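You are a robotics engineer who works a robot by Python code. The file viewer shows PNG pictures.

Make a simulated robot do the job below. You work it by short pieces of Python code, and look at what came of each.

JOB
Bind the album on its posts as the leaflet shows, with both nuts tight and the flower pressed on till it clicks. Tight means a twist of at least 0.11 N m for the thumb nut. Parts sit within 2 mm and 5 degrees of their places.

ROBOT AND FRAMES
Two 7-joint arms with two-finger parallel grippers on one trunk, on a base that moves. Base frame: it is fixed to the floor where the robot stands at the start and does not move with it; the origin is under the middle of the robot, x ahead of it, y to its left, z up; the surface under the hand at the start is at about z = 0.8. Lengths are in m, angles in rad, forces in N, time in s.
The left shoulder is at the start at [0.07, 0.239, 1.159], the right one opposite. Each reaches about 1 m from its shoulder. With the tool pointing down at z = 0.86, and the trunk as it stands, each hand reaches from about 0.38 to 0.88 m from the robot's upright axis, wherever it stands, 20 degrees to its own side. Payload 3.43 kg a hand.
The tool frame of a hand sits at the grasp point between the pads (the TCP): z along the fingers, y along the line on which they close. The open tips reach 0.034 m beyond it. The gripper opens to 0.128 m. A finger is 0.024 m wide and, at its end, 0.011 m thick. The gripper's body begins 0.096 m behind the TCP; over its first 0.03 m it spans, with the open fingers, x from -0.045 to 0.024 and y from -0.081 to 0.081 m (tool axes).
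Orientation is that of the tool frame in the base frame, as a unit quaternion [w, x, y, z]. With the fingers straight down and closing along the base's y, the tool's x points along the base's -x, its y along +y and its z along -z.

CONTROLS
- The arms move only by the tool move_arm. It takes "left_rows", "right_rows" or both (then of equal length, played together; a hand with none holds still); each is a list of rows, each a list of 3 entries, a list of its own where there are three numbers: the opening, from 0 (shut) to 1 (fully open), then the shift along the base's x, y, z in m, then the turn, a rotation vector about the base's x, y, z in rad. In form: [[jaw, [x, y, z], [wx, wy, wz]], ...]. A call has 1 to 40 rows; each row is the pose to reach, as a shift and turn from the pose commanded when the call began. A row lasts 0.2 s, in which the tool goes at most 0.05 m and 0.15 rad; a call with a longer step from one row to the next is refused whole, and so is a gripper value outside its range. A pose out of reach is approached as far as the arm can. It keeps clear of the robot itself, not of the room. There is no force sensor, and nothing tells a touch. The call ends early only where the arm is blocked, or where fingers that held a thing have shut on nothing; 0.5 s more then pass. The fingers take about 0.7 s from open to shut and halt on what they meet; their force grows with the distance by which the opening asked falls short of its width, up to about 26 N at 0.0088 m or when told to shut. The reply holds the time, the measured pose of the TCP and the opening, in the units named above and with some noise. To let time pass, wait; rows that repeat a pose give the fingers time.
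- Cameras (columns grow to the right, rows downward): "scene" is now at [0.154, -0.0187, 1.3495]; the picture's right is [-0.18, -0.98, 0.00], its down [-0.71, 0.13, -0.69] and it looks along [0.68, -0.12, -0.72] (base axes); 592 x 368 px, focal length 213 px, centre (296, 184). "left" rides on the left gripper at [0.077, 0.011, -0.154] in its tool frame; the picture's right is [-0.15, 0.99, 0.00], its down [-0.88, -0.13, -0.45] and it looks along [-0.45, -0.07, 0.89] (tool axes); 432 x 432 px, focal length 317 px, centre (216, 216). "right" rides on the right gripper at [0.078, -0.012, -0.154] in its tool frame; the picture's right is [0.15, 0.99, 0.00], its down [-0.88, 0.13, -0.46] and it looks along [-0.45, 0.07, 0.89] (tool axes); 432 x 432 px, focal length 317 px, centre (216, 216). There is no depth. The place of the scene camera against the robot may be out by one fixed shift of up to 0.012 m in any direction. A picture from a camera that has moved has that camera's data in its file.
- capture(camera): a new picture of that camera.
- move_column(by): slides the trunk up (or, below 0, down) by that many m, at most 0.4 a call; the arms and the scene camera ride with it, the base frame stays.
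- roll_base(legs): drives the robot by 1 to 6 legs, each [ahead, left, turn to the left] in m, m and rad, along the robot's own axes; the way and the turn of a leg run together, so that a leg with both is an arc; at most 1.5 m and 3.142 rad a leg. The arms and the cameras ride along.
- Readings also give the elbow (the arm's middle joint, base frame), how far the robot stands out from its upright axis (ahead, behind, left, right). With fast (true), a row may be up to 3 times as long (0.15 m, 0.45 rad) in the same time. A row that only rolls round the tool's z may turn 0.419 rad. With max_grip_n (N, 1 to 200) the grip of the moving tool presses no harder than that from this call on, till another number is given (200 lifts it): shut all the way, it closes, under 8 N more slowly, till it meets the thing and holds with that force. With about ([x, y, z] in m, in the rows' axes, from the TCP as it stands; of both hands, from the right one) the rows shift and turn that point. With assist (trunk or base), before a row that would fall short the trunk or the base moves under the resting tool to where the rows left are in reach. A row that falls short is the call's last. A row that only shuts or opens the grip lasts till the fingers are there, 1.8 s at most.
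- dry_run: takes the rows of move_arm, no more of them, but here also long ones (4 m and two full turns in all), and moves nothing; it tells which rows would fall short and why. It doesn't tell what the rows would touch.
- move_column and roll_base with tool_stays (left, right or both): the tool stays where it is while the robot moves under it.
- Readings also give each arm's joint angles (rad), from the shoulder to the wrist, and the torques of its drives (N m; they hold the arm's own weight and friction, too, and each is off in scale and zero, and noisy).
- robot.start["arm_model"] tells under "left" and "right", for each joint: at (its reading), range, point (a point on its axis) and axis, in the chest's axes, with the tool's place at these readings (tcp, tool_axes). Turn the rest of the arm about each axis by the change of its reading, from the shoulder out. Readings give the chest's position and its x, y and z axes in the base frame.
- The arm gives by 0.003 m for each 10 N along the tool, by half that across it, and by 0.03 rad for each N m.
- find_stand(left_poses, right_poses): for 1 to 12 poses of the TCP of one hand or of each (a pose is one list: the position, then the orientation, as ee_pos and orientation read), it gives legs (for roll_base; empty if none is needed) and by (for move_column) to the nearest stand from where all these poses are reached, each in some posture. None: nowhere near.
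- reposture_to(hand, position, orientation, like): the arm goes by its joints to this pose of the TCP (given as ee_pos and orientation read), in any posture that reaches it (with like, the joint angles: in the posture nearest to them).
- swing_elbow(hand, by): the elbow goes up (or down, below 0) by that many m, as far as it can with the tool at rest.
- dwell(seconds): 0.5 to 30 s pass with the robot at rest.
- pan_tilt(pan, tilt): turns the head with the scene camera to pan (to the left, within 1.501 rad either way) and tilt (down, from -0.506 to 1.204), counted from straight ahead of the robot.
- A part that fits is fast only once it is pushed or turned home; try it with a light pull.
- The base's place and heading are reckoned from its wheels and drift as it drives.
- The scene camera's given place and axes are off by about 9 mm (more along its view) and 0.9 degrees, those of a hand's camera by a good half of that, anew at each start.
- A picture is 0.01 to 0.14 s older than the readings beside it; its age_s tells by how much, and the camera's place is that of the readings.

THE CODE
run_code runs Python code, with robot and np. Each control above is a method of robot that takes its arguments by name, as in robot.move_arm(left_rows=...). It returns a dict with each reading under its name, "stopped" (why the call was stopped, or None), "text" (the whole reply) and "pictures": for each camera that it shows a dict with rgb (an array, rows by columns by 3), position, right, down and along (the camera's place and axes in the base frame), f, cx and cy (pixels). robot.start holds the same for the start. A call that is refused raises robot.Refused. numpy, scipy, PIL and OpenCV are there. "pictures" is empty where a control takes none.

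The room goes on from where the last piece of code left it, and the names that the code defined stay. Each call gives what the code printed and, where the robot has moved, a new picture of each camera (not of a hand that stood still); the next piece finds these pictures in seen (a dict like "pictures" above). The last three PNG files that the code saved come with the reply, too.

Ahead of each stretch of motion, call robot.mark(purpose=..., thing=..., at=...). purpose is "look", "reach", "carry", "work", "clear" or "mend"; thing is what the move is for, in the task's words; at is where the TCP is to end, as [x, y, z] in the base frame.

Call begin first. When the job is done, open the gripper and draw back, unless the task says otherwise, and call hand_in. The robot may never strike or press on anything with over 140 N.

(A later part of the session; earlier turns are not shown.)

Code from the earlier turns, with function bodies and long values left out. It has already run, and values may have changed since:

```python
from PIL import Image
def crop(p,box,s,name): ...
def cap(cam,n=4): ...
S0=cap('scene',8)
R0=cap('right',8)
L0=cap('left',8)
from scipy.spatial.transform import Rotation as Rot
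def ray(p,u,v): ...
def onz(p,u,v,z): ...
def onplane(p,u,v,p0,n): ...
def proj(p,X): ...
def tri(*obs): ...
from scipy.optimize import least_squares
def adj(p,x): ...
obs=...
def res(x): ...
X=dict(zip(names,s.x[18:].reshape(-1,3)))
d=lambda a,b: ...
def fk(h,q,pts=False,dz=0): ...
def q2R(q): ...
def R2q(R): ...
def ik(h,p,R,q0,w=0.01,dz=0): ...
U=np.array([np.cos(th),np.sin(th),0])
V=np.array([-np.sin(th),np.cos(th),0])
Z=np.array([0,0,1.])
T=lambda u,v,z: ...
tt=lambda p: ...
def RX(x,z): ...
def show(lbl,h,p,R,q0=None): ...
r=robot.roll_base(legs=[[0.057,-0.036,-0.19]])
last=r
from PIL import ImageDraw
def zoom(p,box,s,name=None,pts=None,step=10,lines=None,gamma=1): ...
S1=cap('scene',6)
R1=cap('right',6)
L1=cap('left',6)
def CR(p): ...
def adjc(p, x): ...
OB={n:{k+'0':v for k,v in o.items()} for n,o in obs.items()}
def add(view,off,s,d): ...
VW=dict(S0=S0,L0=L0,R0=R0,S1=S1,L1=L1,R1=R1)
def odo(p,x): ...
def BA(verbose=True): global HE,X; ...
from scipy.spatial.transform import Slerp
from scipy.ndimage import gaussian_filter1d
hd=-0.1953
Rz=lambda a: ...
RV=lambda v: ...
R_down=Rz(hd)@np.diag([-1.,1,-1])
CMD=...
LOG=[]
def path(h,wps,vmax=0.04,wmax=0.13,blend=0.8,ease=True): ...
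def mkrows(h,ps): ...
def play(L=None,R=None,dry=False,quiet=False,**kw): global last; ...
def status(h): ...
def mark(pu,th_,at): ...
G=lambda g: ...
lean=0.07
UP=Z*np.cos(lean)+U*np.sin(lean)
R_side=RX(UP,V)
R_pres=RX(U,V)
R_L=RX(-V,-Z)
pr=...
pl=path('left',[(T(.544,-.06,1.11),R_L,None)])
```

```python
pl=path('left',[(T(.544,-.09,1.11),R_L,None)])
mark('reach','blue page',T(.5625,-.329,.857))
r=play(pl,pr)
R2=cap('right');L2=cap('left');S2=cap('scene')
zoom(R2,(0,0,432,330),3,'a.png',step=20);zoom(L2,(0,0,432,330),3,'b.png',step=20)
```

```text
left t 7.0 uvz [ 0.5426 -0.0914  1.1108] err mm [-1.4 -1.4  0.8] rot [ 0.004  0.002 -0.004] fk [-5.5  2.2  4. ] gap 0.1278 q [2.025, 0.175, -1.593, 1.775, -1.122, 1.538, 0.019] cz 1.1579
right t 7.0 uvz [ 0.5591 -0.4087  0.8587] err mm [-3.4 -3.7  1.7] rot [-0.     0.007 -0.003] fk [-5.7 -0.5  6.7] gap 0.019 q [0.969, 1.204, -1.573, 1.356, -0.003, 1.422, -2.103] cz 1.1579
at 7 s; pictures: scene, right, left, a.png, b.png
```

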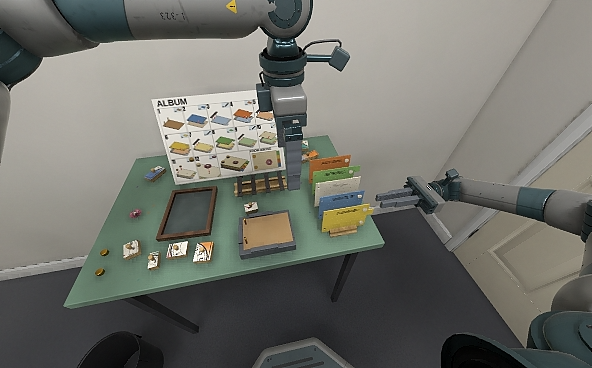

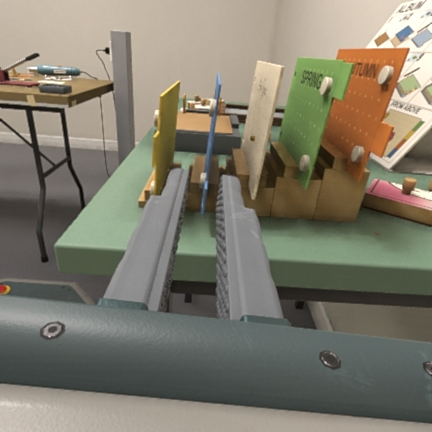

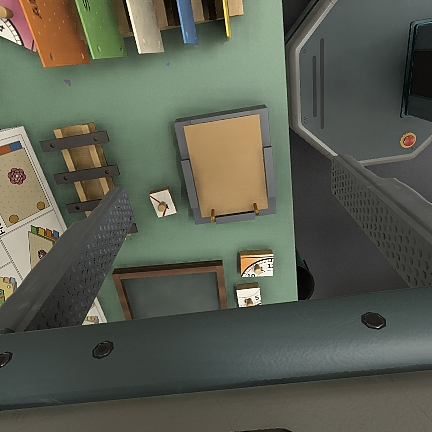

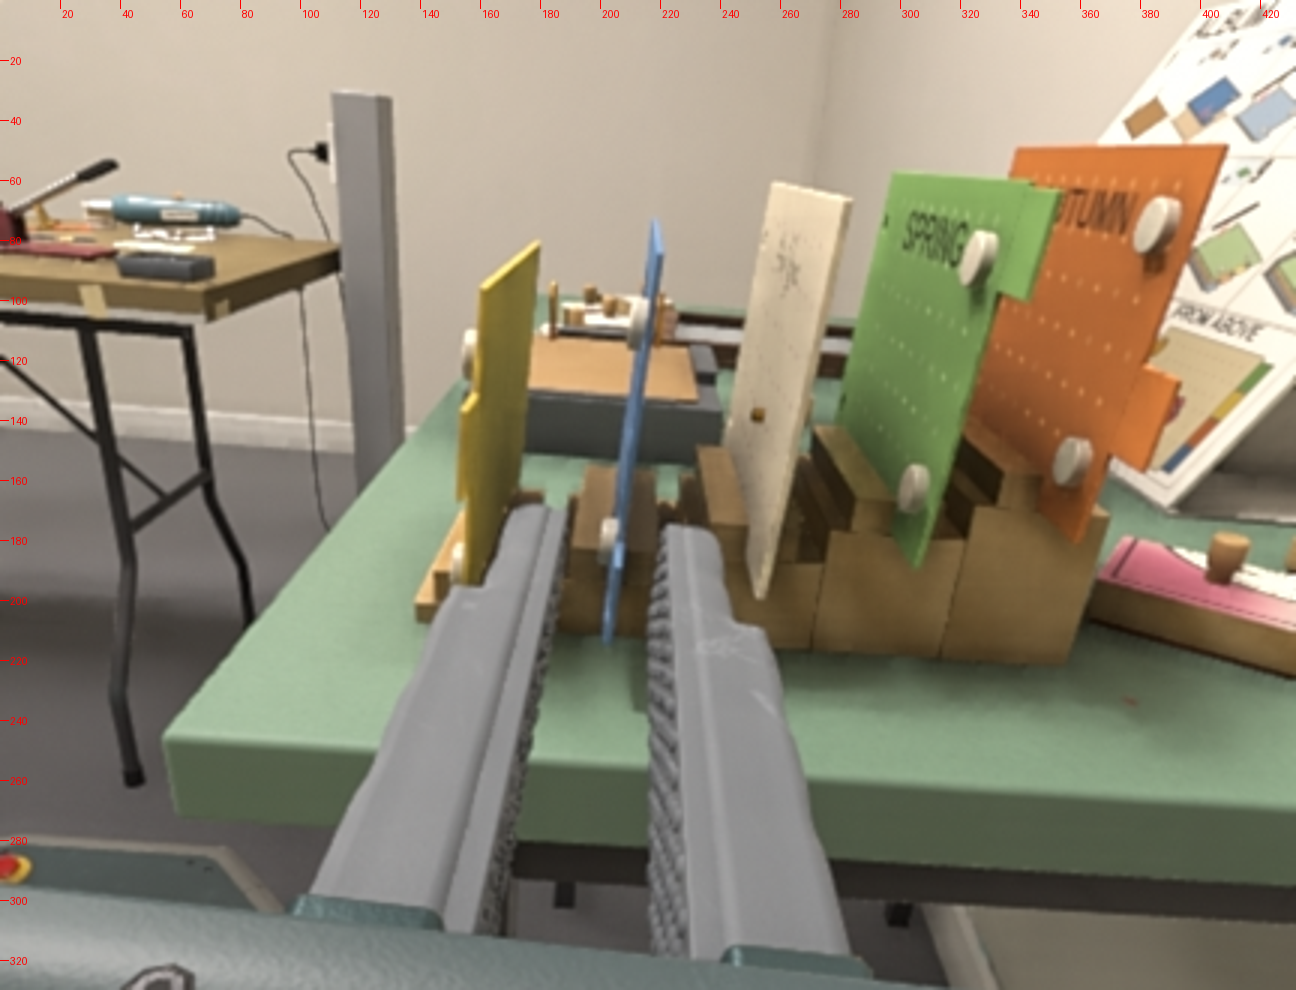

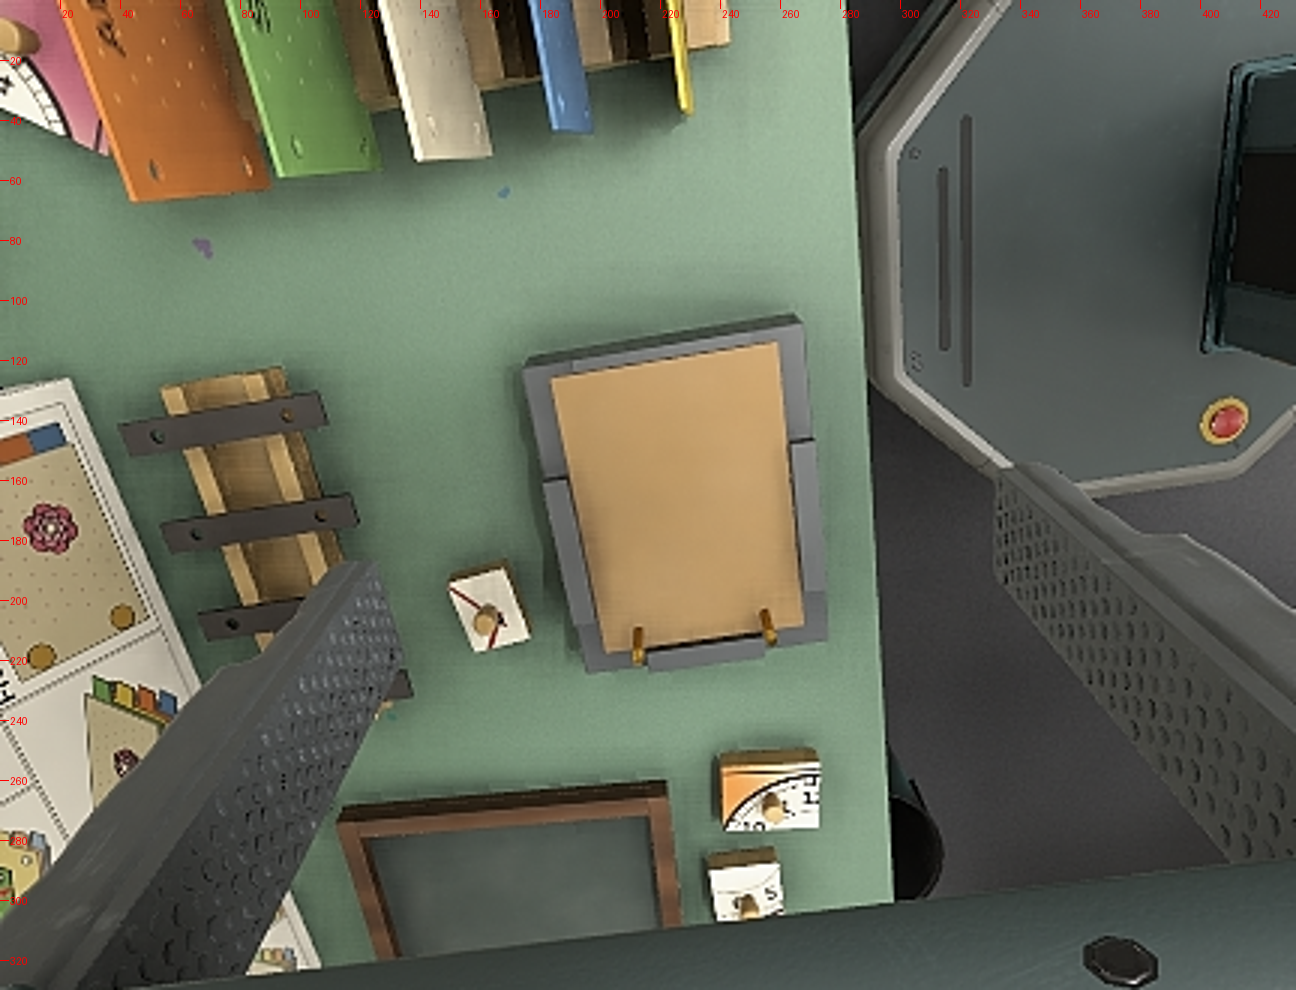

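```python
VW['R2']=R2;VW['L2']=L2
add('R2',(0,0),3,dict(oTL=(1016,148),oTR=(1227,146),oBR=(1078,544),gTL=(892,173),gTR=(1061,190),gBR=(918,572),cTL=(774,183),cTR=(847,198),cBR=(762,598),bTL=(655,220),bTR=(658,252),yTL=(539,241),yTR=(484,289),bcFR=(697,399),bcFL=(692,347),postNtop=(554,282),postNbot=(552,338),leafBR=(1147,511),stud=(757,414),tabNR=(164,736)))
add('L2',(0,0),3,dict(oTL=(131,201),oBL=(270,189),gTL=(278,177),gBL=(381,170),cTL=(419,160),cBL=(491,156),bTL=(555,130),bBL=(593,133),bcFR=(551,379),bcNR=(778,342),bcNL=(804,626),bcFL=(604,653),postFtop=(638,660),postFbot=(638,631),postNtop=(771,640),postNbot=(764,613),sp4n=(287,414),sp4f=(158,436),sp3n=(321,515),sp3f=(196,534),sp2f=(233,623),leafBR=(70,378),pzA=(506,567),pzB=(530,640),pzC=(474,652),pzD=(448,582),spotB=(503,192),spotP=(203,247)))
add('L1',(0,50),5,dict(spotB=(262,592)));add('R1',(232,0),5,dict(spotP=(538,885),stud=(409,377)));add('R0',(100,0),4,dict(stud=(391,205)))
def BA(verbose=True):
    global X,HE,VC
    names=[n for n in OB if len(OB[n])>1]
    X0=np.array([X[n] if n in X else tri(*[(VW[k],*v) for k,v in OB[n].items()])[0] for n in names])
    idx={k:[i for i,n in enumerate(names) if k in OB[n]] for k in VW};uv={k:np.array([OB[names[i]][k] for i in idx[k]]) for k in VW}
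    nv=len(VW);m=24+6*nv
    sig=np.array([.008,.008,.03]+[.01]*3+([.003,.003,.008]+[.006]*3)*2+[.003,.003,.006]+[.01]*3+([.001]*3+[.0012]*3)*nv)
    def camv(x,j,k):
        i='SLR'.index(k[0]);c=adjc(VW[k],x[6*i:6*i+6]+x[24+6*j:30+6*j]);c['f']=c['f']*(1+x[21+i])
        return odo(c,x[18:21]) if k[1:]=='0' else c
    def res(x,det=False):
        Xs=x[m:].reshape(-1,3);r=[];dd={}
        for j,k in enumerate(VW):
            if not idx[k]: continue
            e=proj(camv(x,j,k),Xs[idx[k]])-uv[k];dd[k]=e;r.append(e.ravel()/0.4)
        if det: return dd
        return np.r_[np.concatenate(r),x[:m]/sig]
    s=least_squares(res,np.r_[np.zeros(m),X0.ravel()],loss='soft_l1',f_scale=2,x_scale='jac',max_nfev=30)
    HE={k:s.x[6*i:6*i+6] for i,k in enumerate(['scene','left','right'])}
    VC={k:camv(s.x,j,k) for j,k in enumerate(VW)}
    X=dict(zip(names,s.x[m:].reshape(-1,3)))
    sd=np.sqrt(np.diag(np.linalg.inv(s.jac.T@s.jac)))
    print(s.x[:18].reshape(3,6),s.x[18:24],'\nsd',sd[:24].reshape(4,6))
    for k,e in res(s.x,True).items(): print(k,np.sqrt((e**2).mean()).round(2),[(names[idx[k][j]],e[j].round(1)) for j in range(len(e)) if np.abs(e[j]).max()>1])
    if verbose:
        for n in sorted(names): print(n,tt(X[n]))
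BA()
print(tt(VC['R2']['position']),tt(R2['position']))
```

```text
[[-0.0039 -0.0035 -0.0405  0.0021 -0.0004  0.0118]
 [-0.0043 -0.0002 -0.0025  0.0013 -0.0065  0.0041]
 [ 0.0031  0.0019 -0.0037 -0.0056  0.0027 -0.0057]] [ 0.001   0.0004  0.0009 -0.0058 -0.0004  0.0001] 
sd [[0.0025 0.0028 0.0076 0.0036 0.0031 0.0028]
 [0.0015 0.0015 0.0038 0.0022 0.0022 0.0027]
 [0.0022 0.0015 0.0037 0.0024 0.0018 0.003 ]
 [0.0011 0.0015 0.0016 0.0088 0.0048 0.0047]]
S0 0.27 []
L0 0.19 []
R0 0.4 [('leafBR', array([ 0. , -1.5])), ('frFR', array([0.1, 1.1])), ('gBL', array([0.9, 1.2]))]
S1 0.26 []
L1 0.21 []
R1 0.24 []
R2 0.91 [('bcFL', array([-1.7,  0.3])), ('leafBR', array([ 5.1, -0.4]))]
L2 0.25 []
bBL [ 0.5574 -0.1823  0.8152]
bTL [ 0.5646 -0.1826  0.9132]
bTR [ 0.5648 -0.3209  0.9134]
bcFL [0.5942 0.0526 0.8289]
bcFR [ 0.5936 -0.0889  0.8285]
bcNL [0.4908 0.0531 0.8283]
bcNR [ 0.4909 -0.0888  0.8281]
cBL [ 0.5994 -0.1798  0.8283]
cBR [ 0.6008 -0.3225  0.8251]
cTL [ 0.6075 -0.1804  0.9289]
cTR [ 0.608  -0.323   0.9286]
flower [0.7059 0.4101 0.8093]
frFL [0.7798 0.3022 0.8156]
frFR [0.774  0.1461 0.8105]
frNL [0.5862 0.3129 0.8136]
frNR [0.577  0.1576 0.8142]
gBL [ 0.6429 -0.1827  0.8368]
gBR [ 0.6448 -0.3193  0.8352]
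gTL [ 0.6501 -0.1826  0.9357]
gTR [ 0.651  -0.3391  0.9342]
leafBL [0.8289 0.3063 0.8021]
leafBR [ 0.8266 -0.12    0.799 ]
nutN [0.5163 0.446  0.8033]
oBL [ 0.6855 -0.183   0.8483]
oBR [ 0.6872 -0.3207  0.8475]
oTL [ 0.6929 -0.1827  0.947 ]
oTR [ 0.6942 -0.3205  0.9463]
postFbot [0.5751 0.043  0.8289]
postFtop [0.5748 0.0428 0.8599]
postNbot [0.5102 0.0427 0.8295]
postNtop [0.5099 0.0429 0.8612]
pzA [0.6382 0.0039 0.8126]
pzB [0.6339 0.0457 0.8131]
pzC [0.6657 0.0496 0.8133]
pzD [0.6708 0.0079 0.8107]
sp1f [0.7893 0.0624 0.8108]
sp1n [0.723  0.0633 0.8127]
sp2f [0.7882 0.0124 0.8124]
sp2n [0.723  0.0126 0.8123]
sp3f [ 0.7884 -0.0386  0.8128]
sp3n [ 0.7231 -0.0384  0.8122]
sp4f [ 0.7878 -0.0892  0.8127]
sp4n [ 0.7232 -0.0895  0.8124]
spotB [ 0.6021 -0.1664  0.7953]
spotP [ 0.7436 -0.1658  0.794 ]
stud [ 0.6001 -0.2722  0.8653]
tabNL [0.4479 0.5082 0.7929]
yBL [ 0.5159 -0.1835  0.8021]
yTL [ 0.522  -0.1828  0.9026]
yTR [ 0.5226 -0.3207  0.9017]
[ 0.5601 -0.5695  0.9334] [ 0.5529 -0.5613  0.9353]
at 7 s; pictures: none, as the robot has not moved
```

```python
def mkcam(pos,r_,d_,a_):
    C=Rot.from_matrix(np.c_[r_,d_,a_]).as_matrix()
    return dict(position=np.array(pos),right=C[:,0],down=C[:,1],along=C[:,2],f=317.4,cx=216.,cy=216.)
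NOM={}
for h,ps in(('left',(L0,L1,L2)),('right',(R0,R1,R2))):
    Rt=q2R(last[h+'_orientation']);p=ps[2];print((p['position']-last[h+'_ee_pos'])@Rt,p['right']@Rt,p['down']@Rt,p['along']@Rt)
NOM['left']=mkcam([0.0777,0.0115,-0.1535],[-0.147,0.9891,0],[-0.8804,-0.131,-0.4557],[-0.4508,-0.067,0.8901])
NOM['right']=mkcam([0.0777,-0.0115,-0.1535],[0.147,0.9891,0],[-0.8804,0.131,-0.4557],[-0.4508,0.067,0.8901])
def flines(c,g):
    return [proj(c,np.array([[.012,s*g/2,-.08],[.012,s*g/2,.034],[-.012,s*g/2,.034],[-.012,s*g/2,-.08]])) for s in(1,-1)]
zoom(R1,(0,130,432,350),3.5,'a.png',lines=flines(NOM['right'],.1278),gamma=.7)
zoom(R2,(90,150,300,330),6,'b.png',lines=flines(NOM['right'],.019))
zoom(L1,(0,130,432,350),3.5,'c.png',lines=flines(NOM['left'],.1278),gamma=.7)
```

```text
[ 0.0765  0.0118 -0.1532] [-0.1457  0.9894 -0.0001] [-0.8807 -0.1297 -0.4556] [-0.4508 -0.0664  0.8901]
[ 0.0759 -0.0117 -0.1527] [0.1483 0.9889 0.002 ] [-0.8809  0.133  -0.4544] [-0.4497  0.0656  0.8908]
at 7 s; pictures: a.png, b.png, c.png
```

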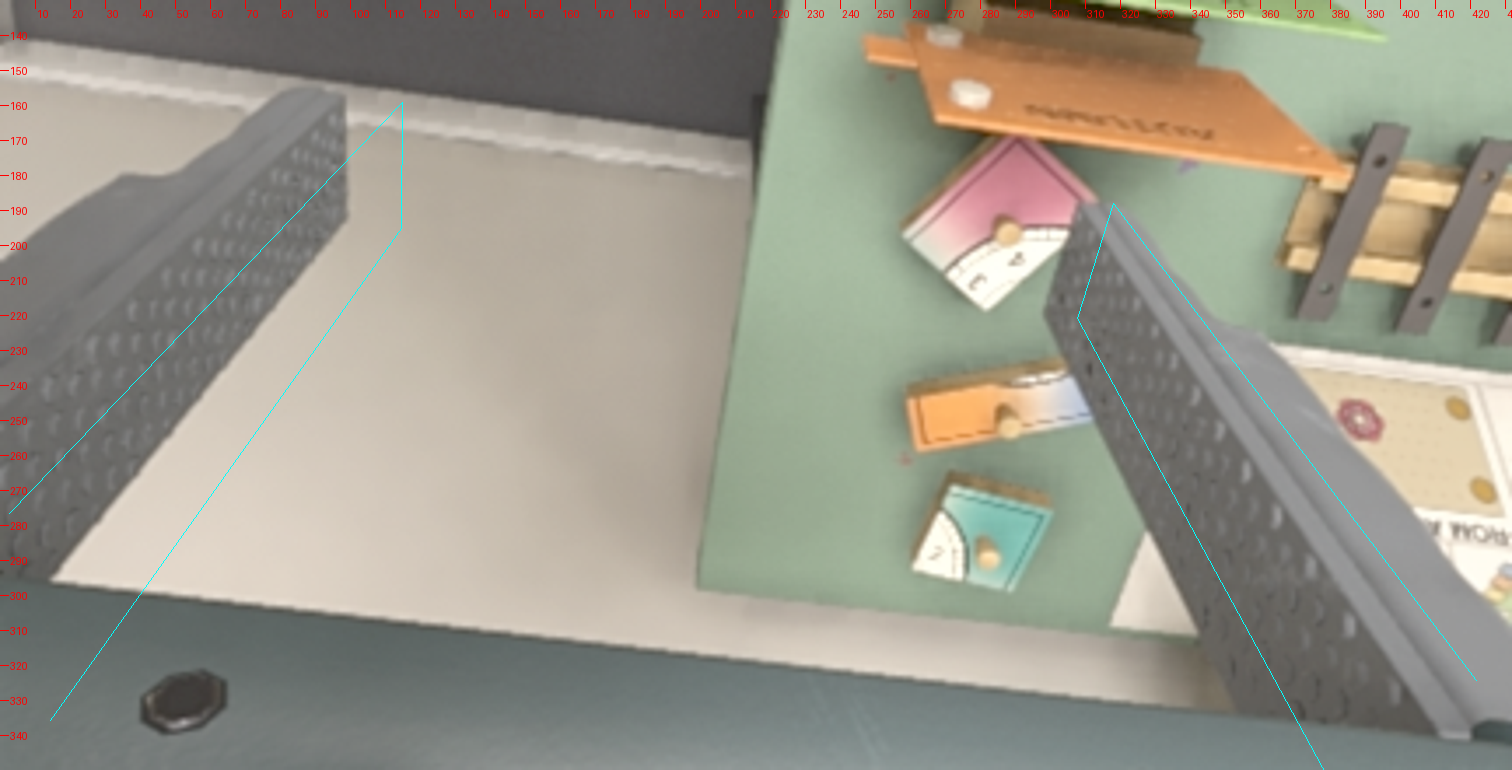

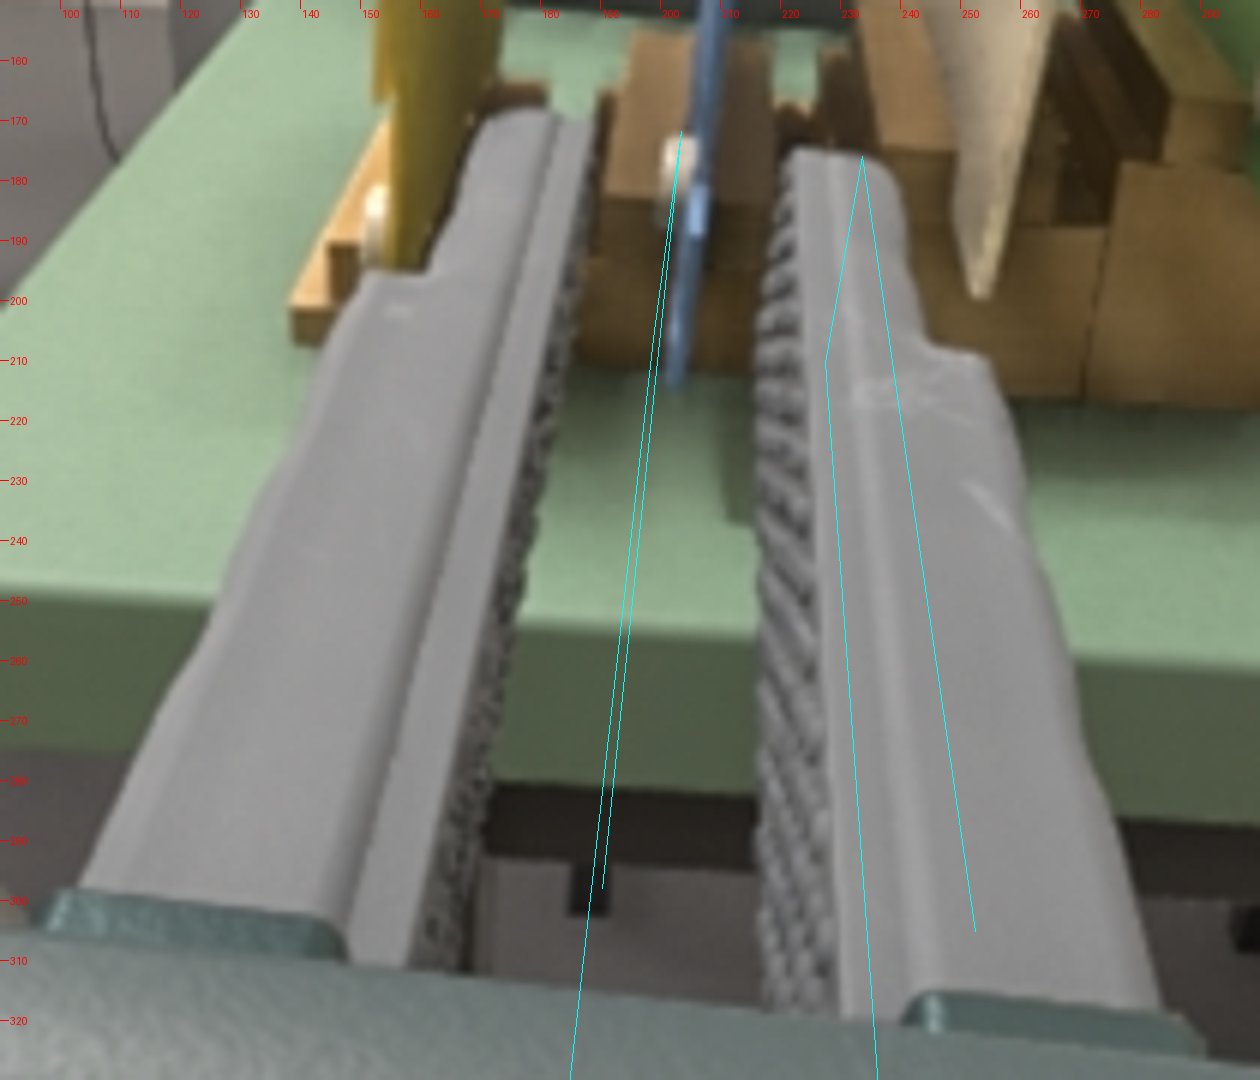

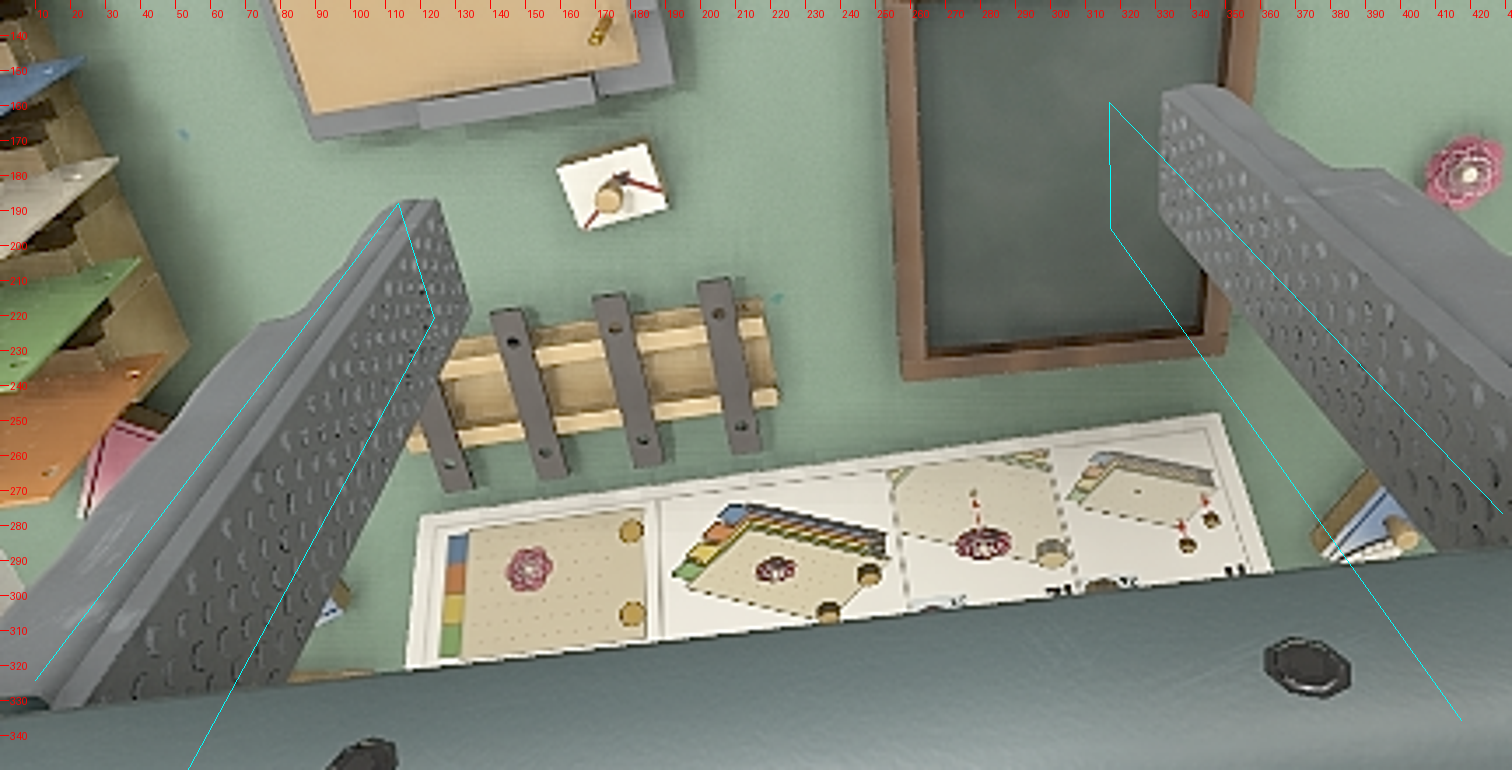

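```python
FO=[('right',.1278,-1,1,(98.3,157.4)),('right',.1278,-1,-1,(99.1,192.6)),('right',.1278,1,1,(308.6,187.4)),('right',.1278,1,-1,(298,219.7)),
('right',.019,-1,1,(188.7,169.7)),('right',.019,1,1,(222.2,174.7)),
('left',.1278,1,1,(1163/3.5,130+92/3.5)),('left',.1278,1,-1,(1160/3.5,130+214/3.5)),('left',.1278,-1,1,(437/3.5,130+200/3.5)),('left',.1278,-1,-1,(472/3.5,130+311/3.5))]
del OB['leafBR']['R2'];del OB['bcFL']['R2']
def BA(verbose=True):
    global X,HE,VC,FS
    names=[n for n in OB if len(OB[n])>1]
    X0=np.array([X[n] if n in X else tri(*[(VW[k],*v) for k,v in OB[n].items()])[0] for n in names])
    idx={k:[i for i,n in enumerate(names) if k in OB[n]] for k in VW};uv={k:np.array([OB[names[i]][k] for i in idx[k]]) for k in VW}
    nv=len(VW);m=27+6*nv
    sig=np.array([.008,.008,.03]+[.01]*3+([.008,.008,.008]+[.008]*3)*2+[.003,.003,.006]+[.01]*3+[.001,.001,.0005]+([.0008]*3+[.0012]*3)*nv)
    def camv(x,j,k):
        i='SLR'.index(k[0]);c=adjc(VW[k],x[6*i:6*i+6]+x[27+6*j:33+6*j]);c['f']=c['f']*(1+x[21+i])
        return odo(c,x[18:21]) if k[1:]=='0' else c
    rob=lambda e:e/(1+(e/3)**2)**.25
    def res(x,det=False):
        Xs=x[m:].reshape(-1,3);r=[];dd={}
        for j,k in enumerate(VW):
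            if not idx[k]: continue
            e=proj(camv(x,j,k),Xs[idx[k]])-uv[k];dd[k]=e;r.append(rob(e.ravel()/0.4))
        cs={}
        for i,h in((1,'left'),(2,'right')):
            cs[h]=adjc(NOM[h],x[6*i:6*i+6]);cs[h]['f']*=1+x[21+i]
        fe=np.array([proj(cs[h],[sx*(.012+x[25]),sy*(g/2+x[24]),.034+x[26]])-q for h,g,sy,sx,q in FO])
        if det: return dd,fe
        return np.r_[np.concatenate(r),fe.ravel()/.5,x[:m]/sig]
    s=least_squares(res,np.r_[np.zeros(m),X0.ravel()],x_scale='jac',max_nfev=30)
    HE={k:s.x[6*i:6*i+6] for i,k in enumerate(['scene','left','right'])};FS={k:1+s.x[21+i] for i,k in enumerate(['scene','left','right'])}
    VC={k:camv(s.x,j,k) for j,k in enumerate(VW)}
    X=dict(zip(names,s.x[m:].reshape(-1,3)))
    sd=np.sqrt(np.diag(np.linalg.inv(s.jac.T@s.jac)))
    print(s.x[:18].reshape(3,6),s.x[18:27],'\nsd',sd[:24].reshape(4,6))
    dd,fe=res(s.x,True);print(fe.round(1).tolist())
    for j,(k,e) in enumerate(dd.items()): print(k,(1e3*s.x[27+6*j:33+6*j]).round(1),np.sqrt((e**2).mean()).round(2),[(names[idx[k][j]],e[j].round(1)) for j in range(len(e)) if np.abs(e[j]).max()>1])
    if verbose:
        for n in sorted(names): print(n,tt(X[n]))
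BA()
print(tt(VC['R2']['position']),tt(R2['position']))
```

```text
[[-0.0058 -0.0053 -0.0348  0.002   0.0006  0.0146]
 [-0.0064  0.002  -0.0006  0.0024 -0.0078  0.0071]
 [ 0.0072  0.0004  0.002  -0.0033  0.0042 -0.0011]] [ 0.0026 -0.0017  0.0009 -0.0009  0.0053  0.0007  0.001  -0.0004 -0.0001] 
sd [[0.0021 0.0024 0.0057 0.0035 0.0029 0.002 ]
 [0.0005 0.0005 0.0012 0.0021 0.002  0.0015]
 [0.0004 0.0005 0.0012 0.002  0.0016 0.0016]
 [0.0008 0.0011 0.0015 0.0083 0.004  0.0041]]
[[0.2, -0.2], [0.0, -0.0], [-0.7, -0.3], [-0.0, -0.3], [-0.0, 0.4], [0.3, 0.2], [-0.2, -0.2], [0.4, 0.1], [-0.1, -0.0], [-0.2, 0.3]]
S0 [-0.1  0.   0.1  0.2 -0.2  0.4] 0.27 []
L0 [-0.6 -0.4  0.4  0.9 -0.3 -0.4] 0.17 []
R0 [ 0.3  0.8 -0.6 -0.7  0.3  0.5] 0.37 [('frFR', array([0.1, 1.2])), ('gBL', array([0.8, 1.2]))]
S1 [ 0.1 -0.1 -0.1 -0.1  0.2 -0.2] 0.26 []
L1 [ 0.6 -0.3  0.4  0.2  1.  -0.1] 0.19 []
R1 [ 0.5 -0.4  0.3  0.2  0.1 -1. ] 0.24 []
R2 [ 0.5  0.  -0.9  0.2  0.4  0.6] 0.3 []
L2 [ 0.3 -0.  -0.2 -0.7 -0.8  0.9] 0.28 []
bBL [ 0.5588 -0.1797  0.8189]
bTL [ 0.5662 -0.1801  0.9151]
bTR [ 0.566  -0.3162  0.9153]
bcFL [0.5956 0.0513 0.8321]
bcFR [ 0.5948 -0.0879  0.8319]
bcNL [0.494  0.0521 0.832 ]
bcNR [ 0.4937 -0.0875  0.8318]
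cBL [ 0.6002 -0.1773  0.8318]
cBR [ 0.601  -0.3176  0.8283]
cTL [ 0.6084 -0.1781  0.9304]
cTR [ 0.6085 -0.3184  0.9301]
flower [0.7058 0.402  0.8146]
frFL [0.7785 0.2961 0.82  ]
frFR [0.7731 0.1428 0.814 ]
frNL [0.5885 0.3074 0.8182]
frNR [0.579  0.1547 0.8184]
gBL [ 0.643  -0.1804  0.8401]
gBR [ 0.6443 -0.3146  0.838 ]
gTL [ 0.6504 -0.1805  0.9369]
gTR [ 0.6506 -0.3343  0.9354]
leafBL [0.8267 0.3    0.8066]
leafBR [ 0.824  -0.1193  0.8035]
nutN [0.5201 0.4383 0.8085]
oBL [ 0.6849 -0.1809  0.8513]
oBR [ 0.686  -0.3161  0.85  ]
oTL [ 0.6925 -0.1809  0.948 ]
oTR [ 0.6932 -0.3162  0.9471]
postFbot [0.577  0.0419 0.8324]
postFtop [0.5766 0.0416 0.863 ]
postNbot [0.5131 0.0418 0.833 ]
postNtop [0.5128 0.0419 0.8643]
pzA [0.6389 0.0032 0.8163]
pzB [0.6348 0.0444 0.8169]
pzC [0.6661 0.0481 0.817 ]
pzD [0.671  0.0071 0.8145]
sp1f [0.7877 0.0604 0.8145]
sp1n [0.7226 0.0614 0.8162]
sp2f [0.7864 0.0112 0.816 ]
sp2n [0.7224 0.0115 0.8158]
sp3f [ 0.7864 -0.039   0.8162]
sp3n [ 0.7223 -0.0386  0.8158]
sp4f [ 0.7857 -0.0888  0.8161]
sp4n [ 0.7222 -0.0888  0.8159]
spotB [ 0.6029 -0.1642  0.7991]
spotP [ 0.7419 -0.1641  0.7983]
stud [ 0.6007 -0.2683  0.8679]
tabNL [0.4531 0.4997 0.7983]
yBL [ 0.518  -0.1806  0.8062]
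yTL [ 0.5243 -0.1802  0.9049]
yTR [ 0.5244 -0.3158  0.904 ]
[ 0.5606 -0.5605  0.935 ] [ 0.5529 -0.5613  0.9353]
at 7 s; pictures: none, as the robot has not moved
```

```python
def TC(h):
    c=adjc(NOM[h],HE[h]);c['f']=317.4*FS[h];return c
def WC(p,h):
    c=adjc(p,HE[h]);c['f']=p['f']*FS[h];return c
def toolpose(c,h):
    t=TC(h);R=CR(c)@CR(t).T;return c['position']-R@t['position'],R
for k,h in(('R1','right'),('R2','right'),('L1','left'),('L2','left')):
    p,R=toolpose(VC[k],h);print(k,tt(p),p,tt(Rot.from_matrix(R@(CMD[h][1] if k[1]=='2' else R_down).T).as_rotvec()))
p,R=toolpose(VC['R2'],'right')
for n in['bTR','bTL','bBL']: print(n,(X[n]-p)@R)
print('tab bottom',(onplane(VC['R2'],202.5,214.8,T(0,-.334,0),V)-p)@R,tt(onplane(VC['R2'],202.5,214.8,T(0,-.334,0),V)))
print('rack',[tt(onplane(VC['R2'],*q,T(0,-.290,0),V)) for q in [(191,183),(218,185),(236,175),(284,166),(270,217)]])
```

```text
R1 [ 0.671  -0.3854  1.1307] [ 0.5862 -0.5052  1.1307] [-0.0001  0.0012 -0.0011]
R2 [ 0.5591 -0.4085  0.8575] [ 0.4719 -0.5068  0.8575] [ 0.0012  0.0065 -0.0019]
L1 [0.562  0.1139 1.1282] [0.5734 0.0057 1.1282] [0.0011 0.0007 0.0012]
L2 [ 0.542  -0.0901  1.1107] [ 0.5152 -0.1908  1.1107] [ 0.0046  0.0014 -0.0039]
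bTR [0.058  0.0023 0.0924]
bTL [0.0576 0.0022 0.2285]
bBL [-0.0389  0.0022  0.2287]
tab bottom [-0.0384  0.0032  0.0745] [ 0.5596 -0.334   0.8191]
rack [array([ 0.5472, -0.29  ,  0.8282]), array([ 0.5718, -0.29  ,  0.8281]), array([ 0.5872, -0.29  ,  0.8388]), array([ 0.6288, -0.29  ,  0.8503]), array([ 0.6241, -0.29  ,  0.7988])]
at 7 s; pictures: none, as the robot has not moved
```

```python
def look(h,n=4):
    return WC(cap(h,n),h)
pg=CMD['right'][0]+R@np.array([0.0096,0.0027,0.0864])
mark('reach','blue page',pg)
play(R=path('right',[(pg-V*.05,None,None),(pg,None,None)],vmax=.025))
R3=cap('right');c=WC(R3,'right');p,R=toolpose(c,'right');print(tt(p))
zoom(R3,(100,0,330,300),4,'a.png',pts=[proj(c,X[n]) for n in['bTL','bTR','cTL','yTL','cBR','stud']],lines=[proj(TC('right'),np.array([[.05,0,.006],[-.05,0,.006]]))])
```

```text
right t 8.6 uvz [ 0.5659 -0.3215  0.8686] err mm [-0.2 -2.9  2.1] rot [0.001 0.004 0.002] fk [-3.7  0.4  6.4] gap 0.019 q [0.995, 1.168, -1.58, 1.562, -0.002, 1.182, -2.082] cz 1.1574
[ 0.566  -0.3221  0.868 ]
at 9 s; pictures: scene, right, a.png
```

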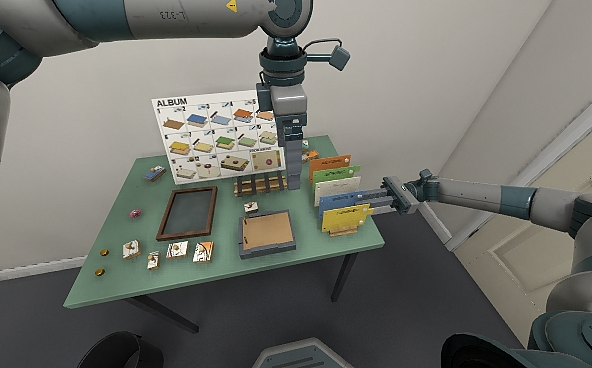

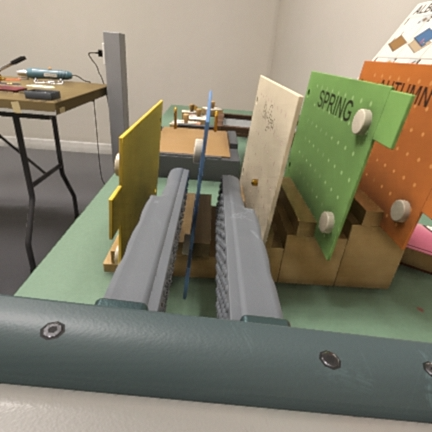

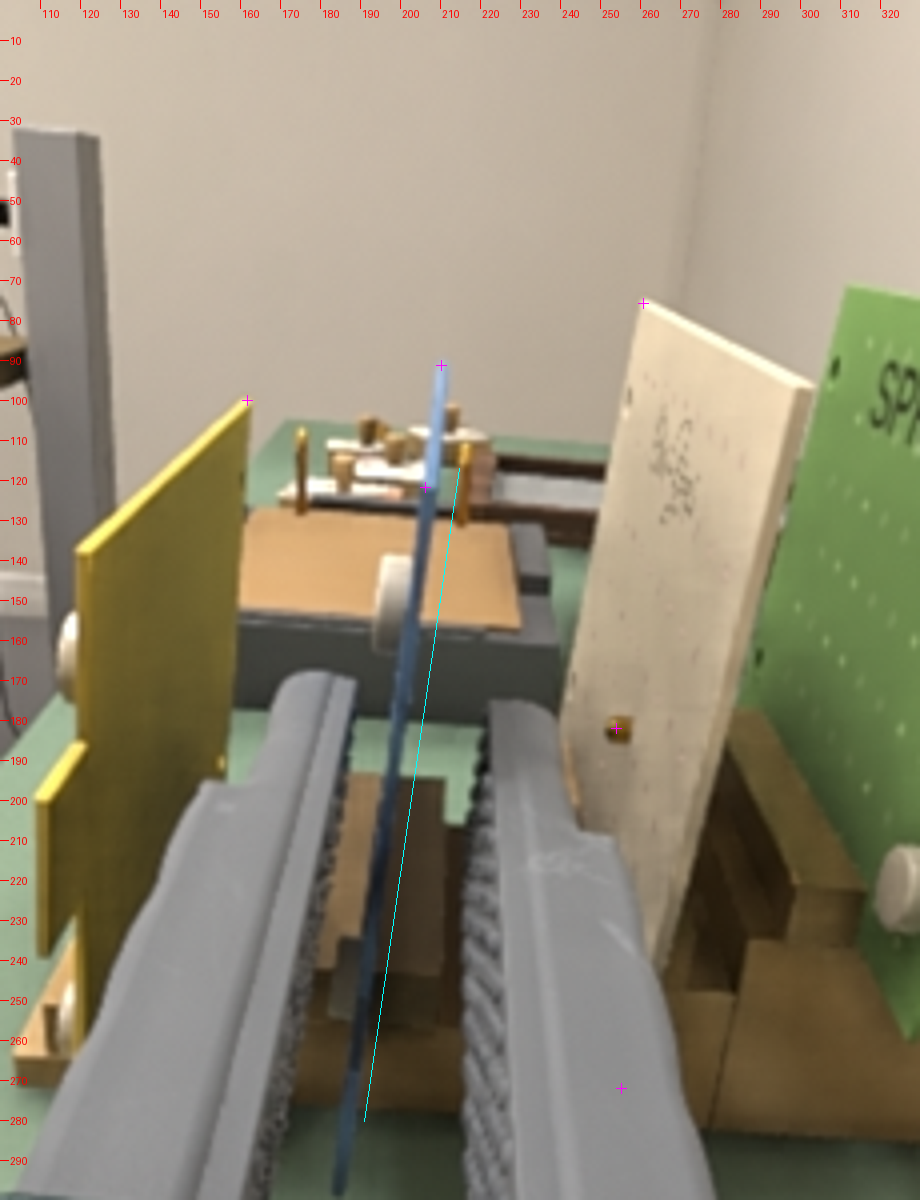

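```python
pg=CMD['right'][0]-U*.0035
mark('reach','blue page',pg)
play(R=path('right',[(pg,None,G(.012))]))
c=look('right');p,R=toolpose(c,'right');print(tt(p))
zoom(c,(100,60,330,300),4,'a.png',pts=[proj(c,X[n]) for n in['bTL','bTR','cTL','yTL','cBR','stud']],lines=[proj(TC('right'),np.array([[.05,0,.006],[-.05,0,.006]]))])
```

```text
right t 9.5 uvz [ 0.5619 -0.3193  0.8689] err mm [-0.7 -0.7  2.4] rot [ 0.002  0.008 -0.002] fk [-3.9  1.3  6.1] gap 0.012 q [0.988, 1.175, -1.578, 1.576, 0.0, 1.173, -2.086] cz 1.1574
[ 0.561  -0.3188  0.8669]
at 10 s; pictures: scene, right, a.png
```

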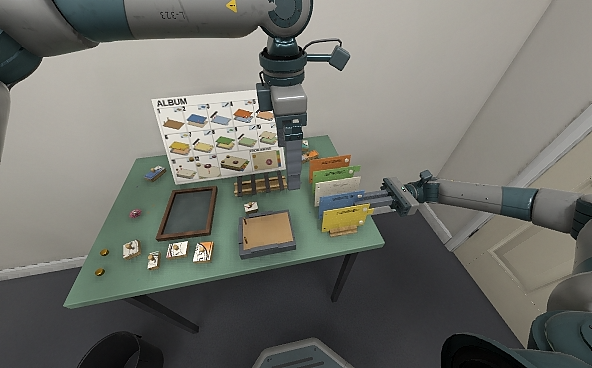

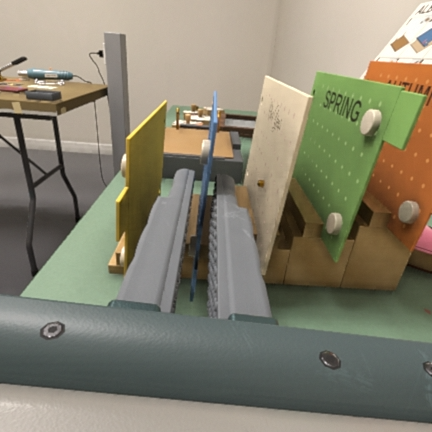

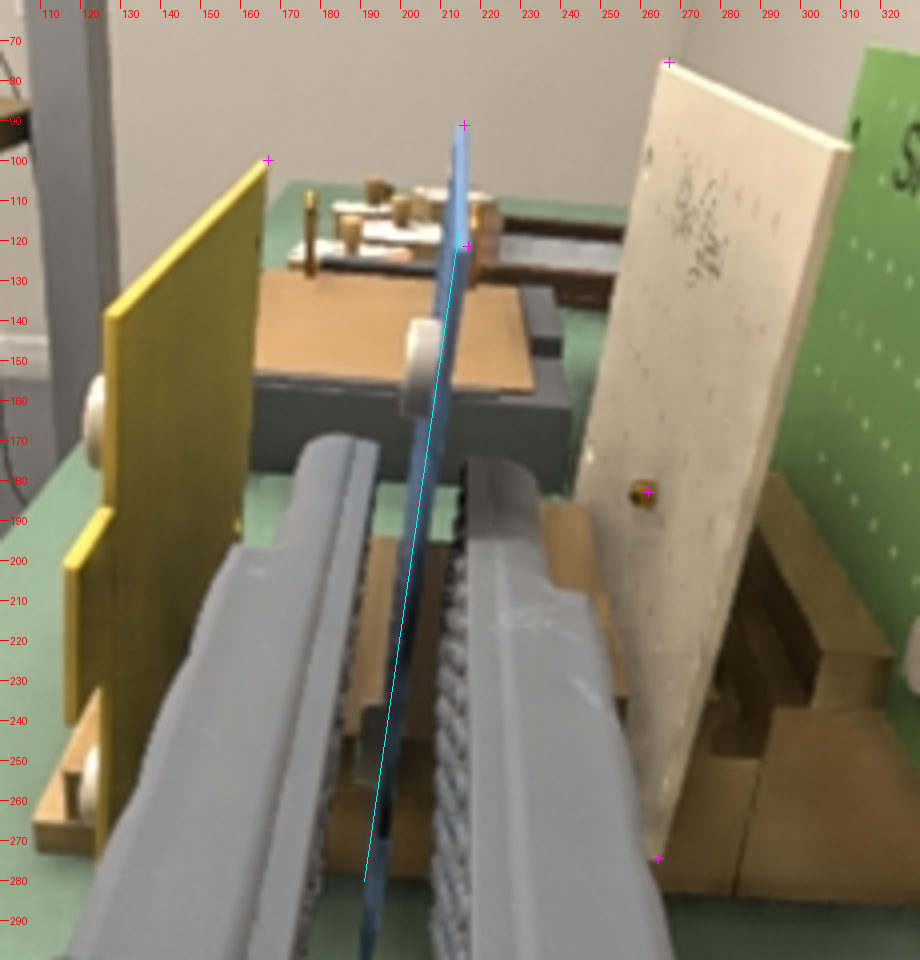

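```python
def grip(h,j,**kw):
    ps=[(CMD[h][0],CMD[h][1],j)]
    return play(**{('L' if h=='left' else 'R'):ps},**kw)
grip('right',0.0,max_grip_n=20)
P_pres=T(.544,-.1935,1.03)
mark('carry','blue page',P_pres)
p0=CMD['right'][0]
play(R=path('right',[(p0+UP*.11,None,None),(P_pres,R_pres,None)],vmax=.03,wmax=.135))
cR=look('right');cL=look('left')
zoom(cL,(0,0,432,330),3,'a.png',step=20);zoom(cR,(0,0,432,330),3,'b.png',step=20)
```

```text
right t 10.1 uvz [ 0.5636 -0.3183  0.8688] err mm [1.  0.3 2.3] rot [0.001 0.    0.002] fk [-3.   1.7  6.1] gap 0.0015 q [0.988, 1.173, -1.576, 1.574, -0.002, 1.173, -2.093] cz 1.1574
right t 14.1 uvz [ 0.5434 -0.1922  1.032 ] err mm [-0.6  1.3  2. ] rot [-0.     0.004 -0.001] fk [-5.   4.   6.6] gap 0.001 q [1.487, 1.192, -1.829, 2.063, 0.138, 0.721, -0.429] cz 1.1576
at 14 s; pictures: scene, right, a.png, b.png
```

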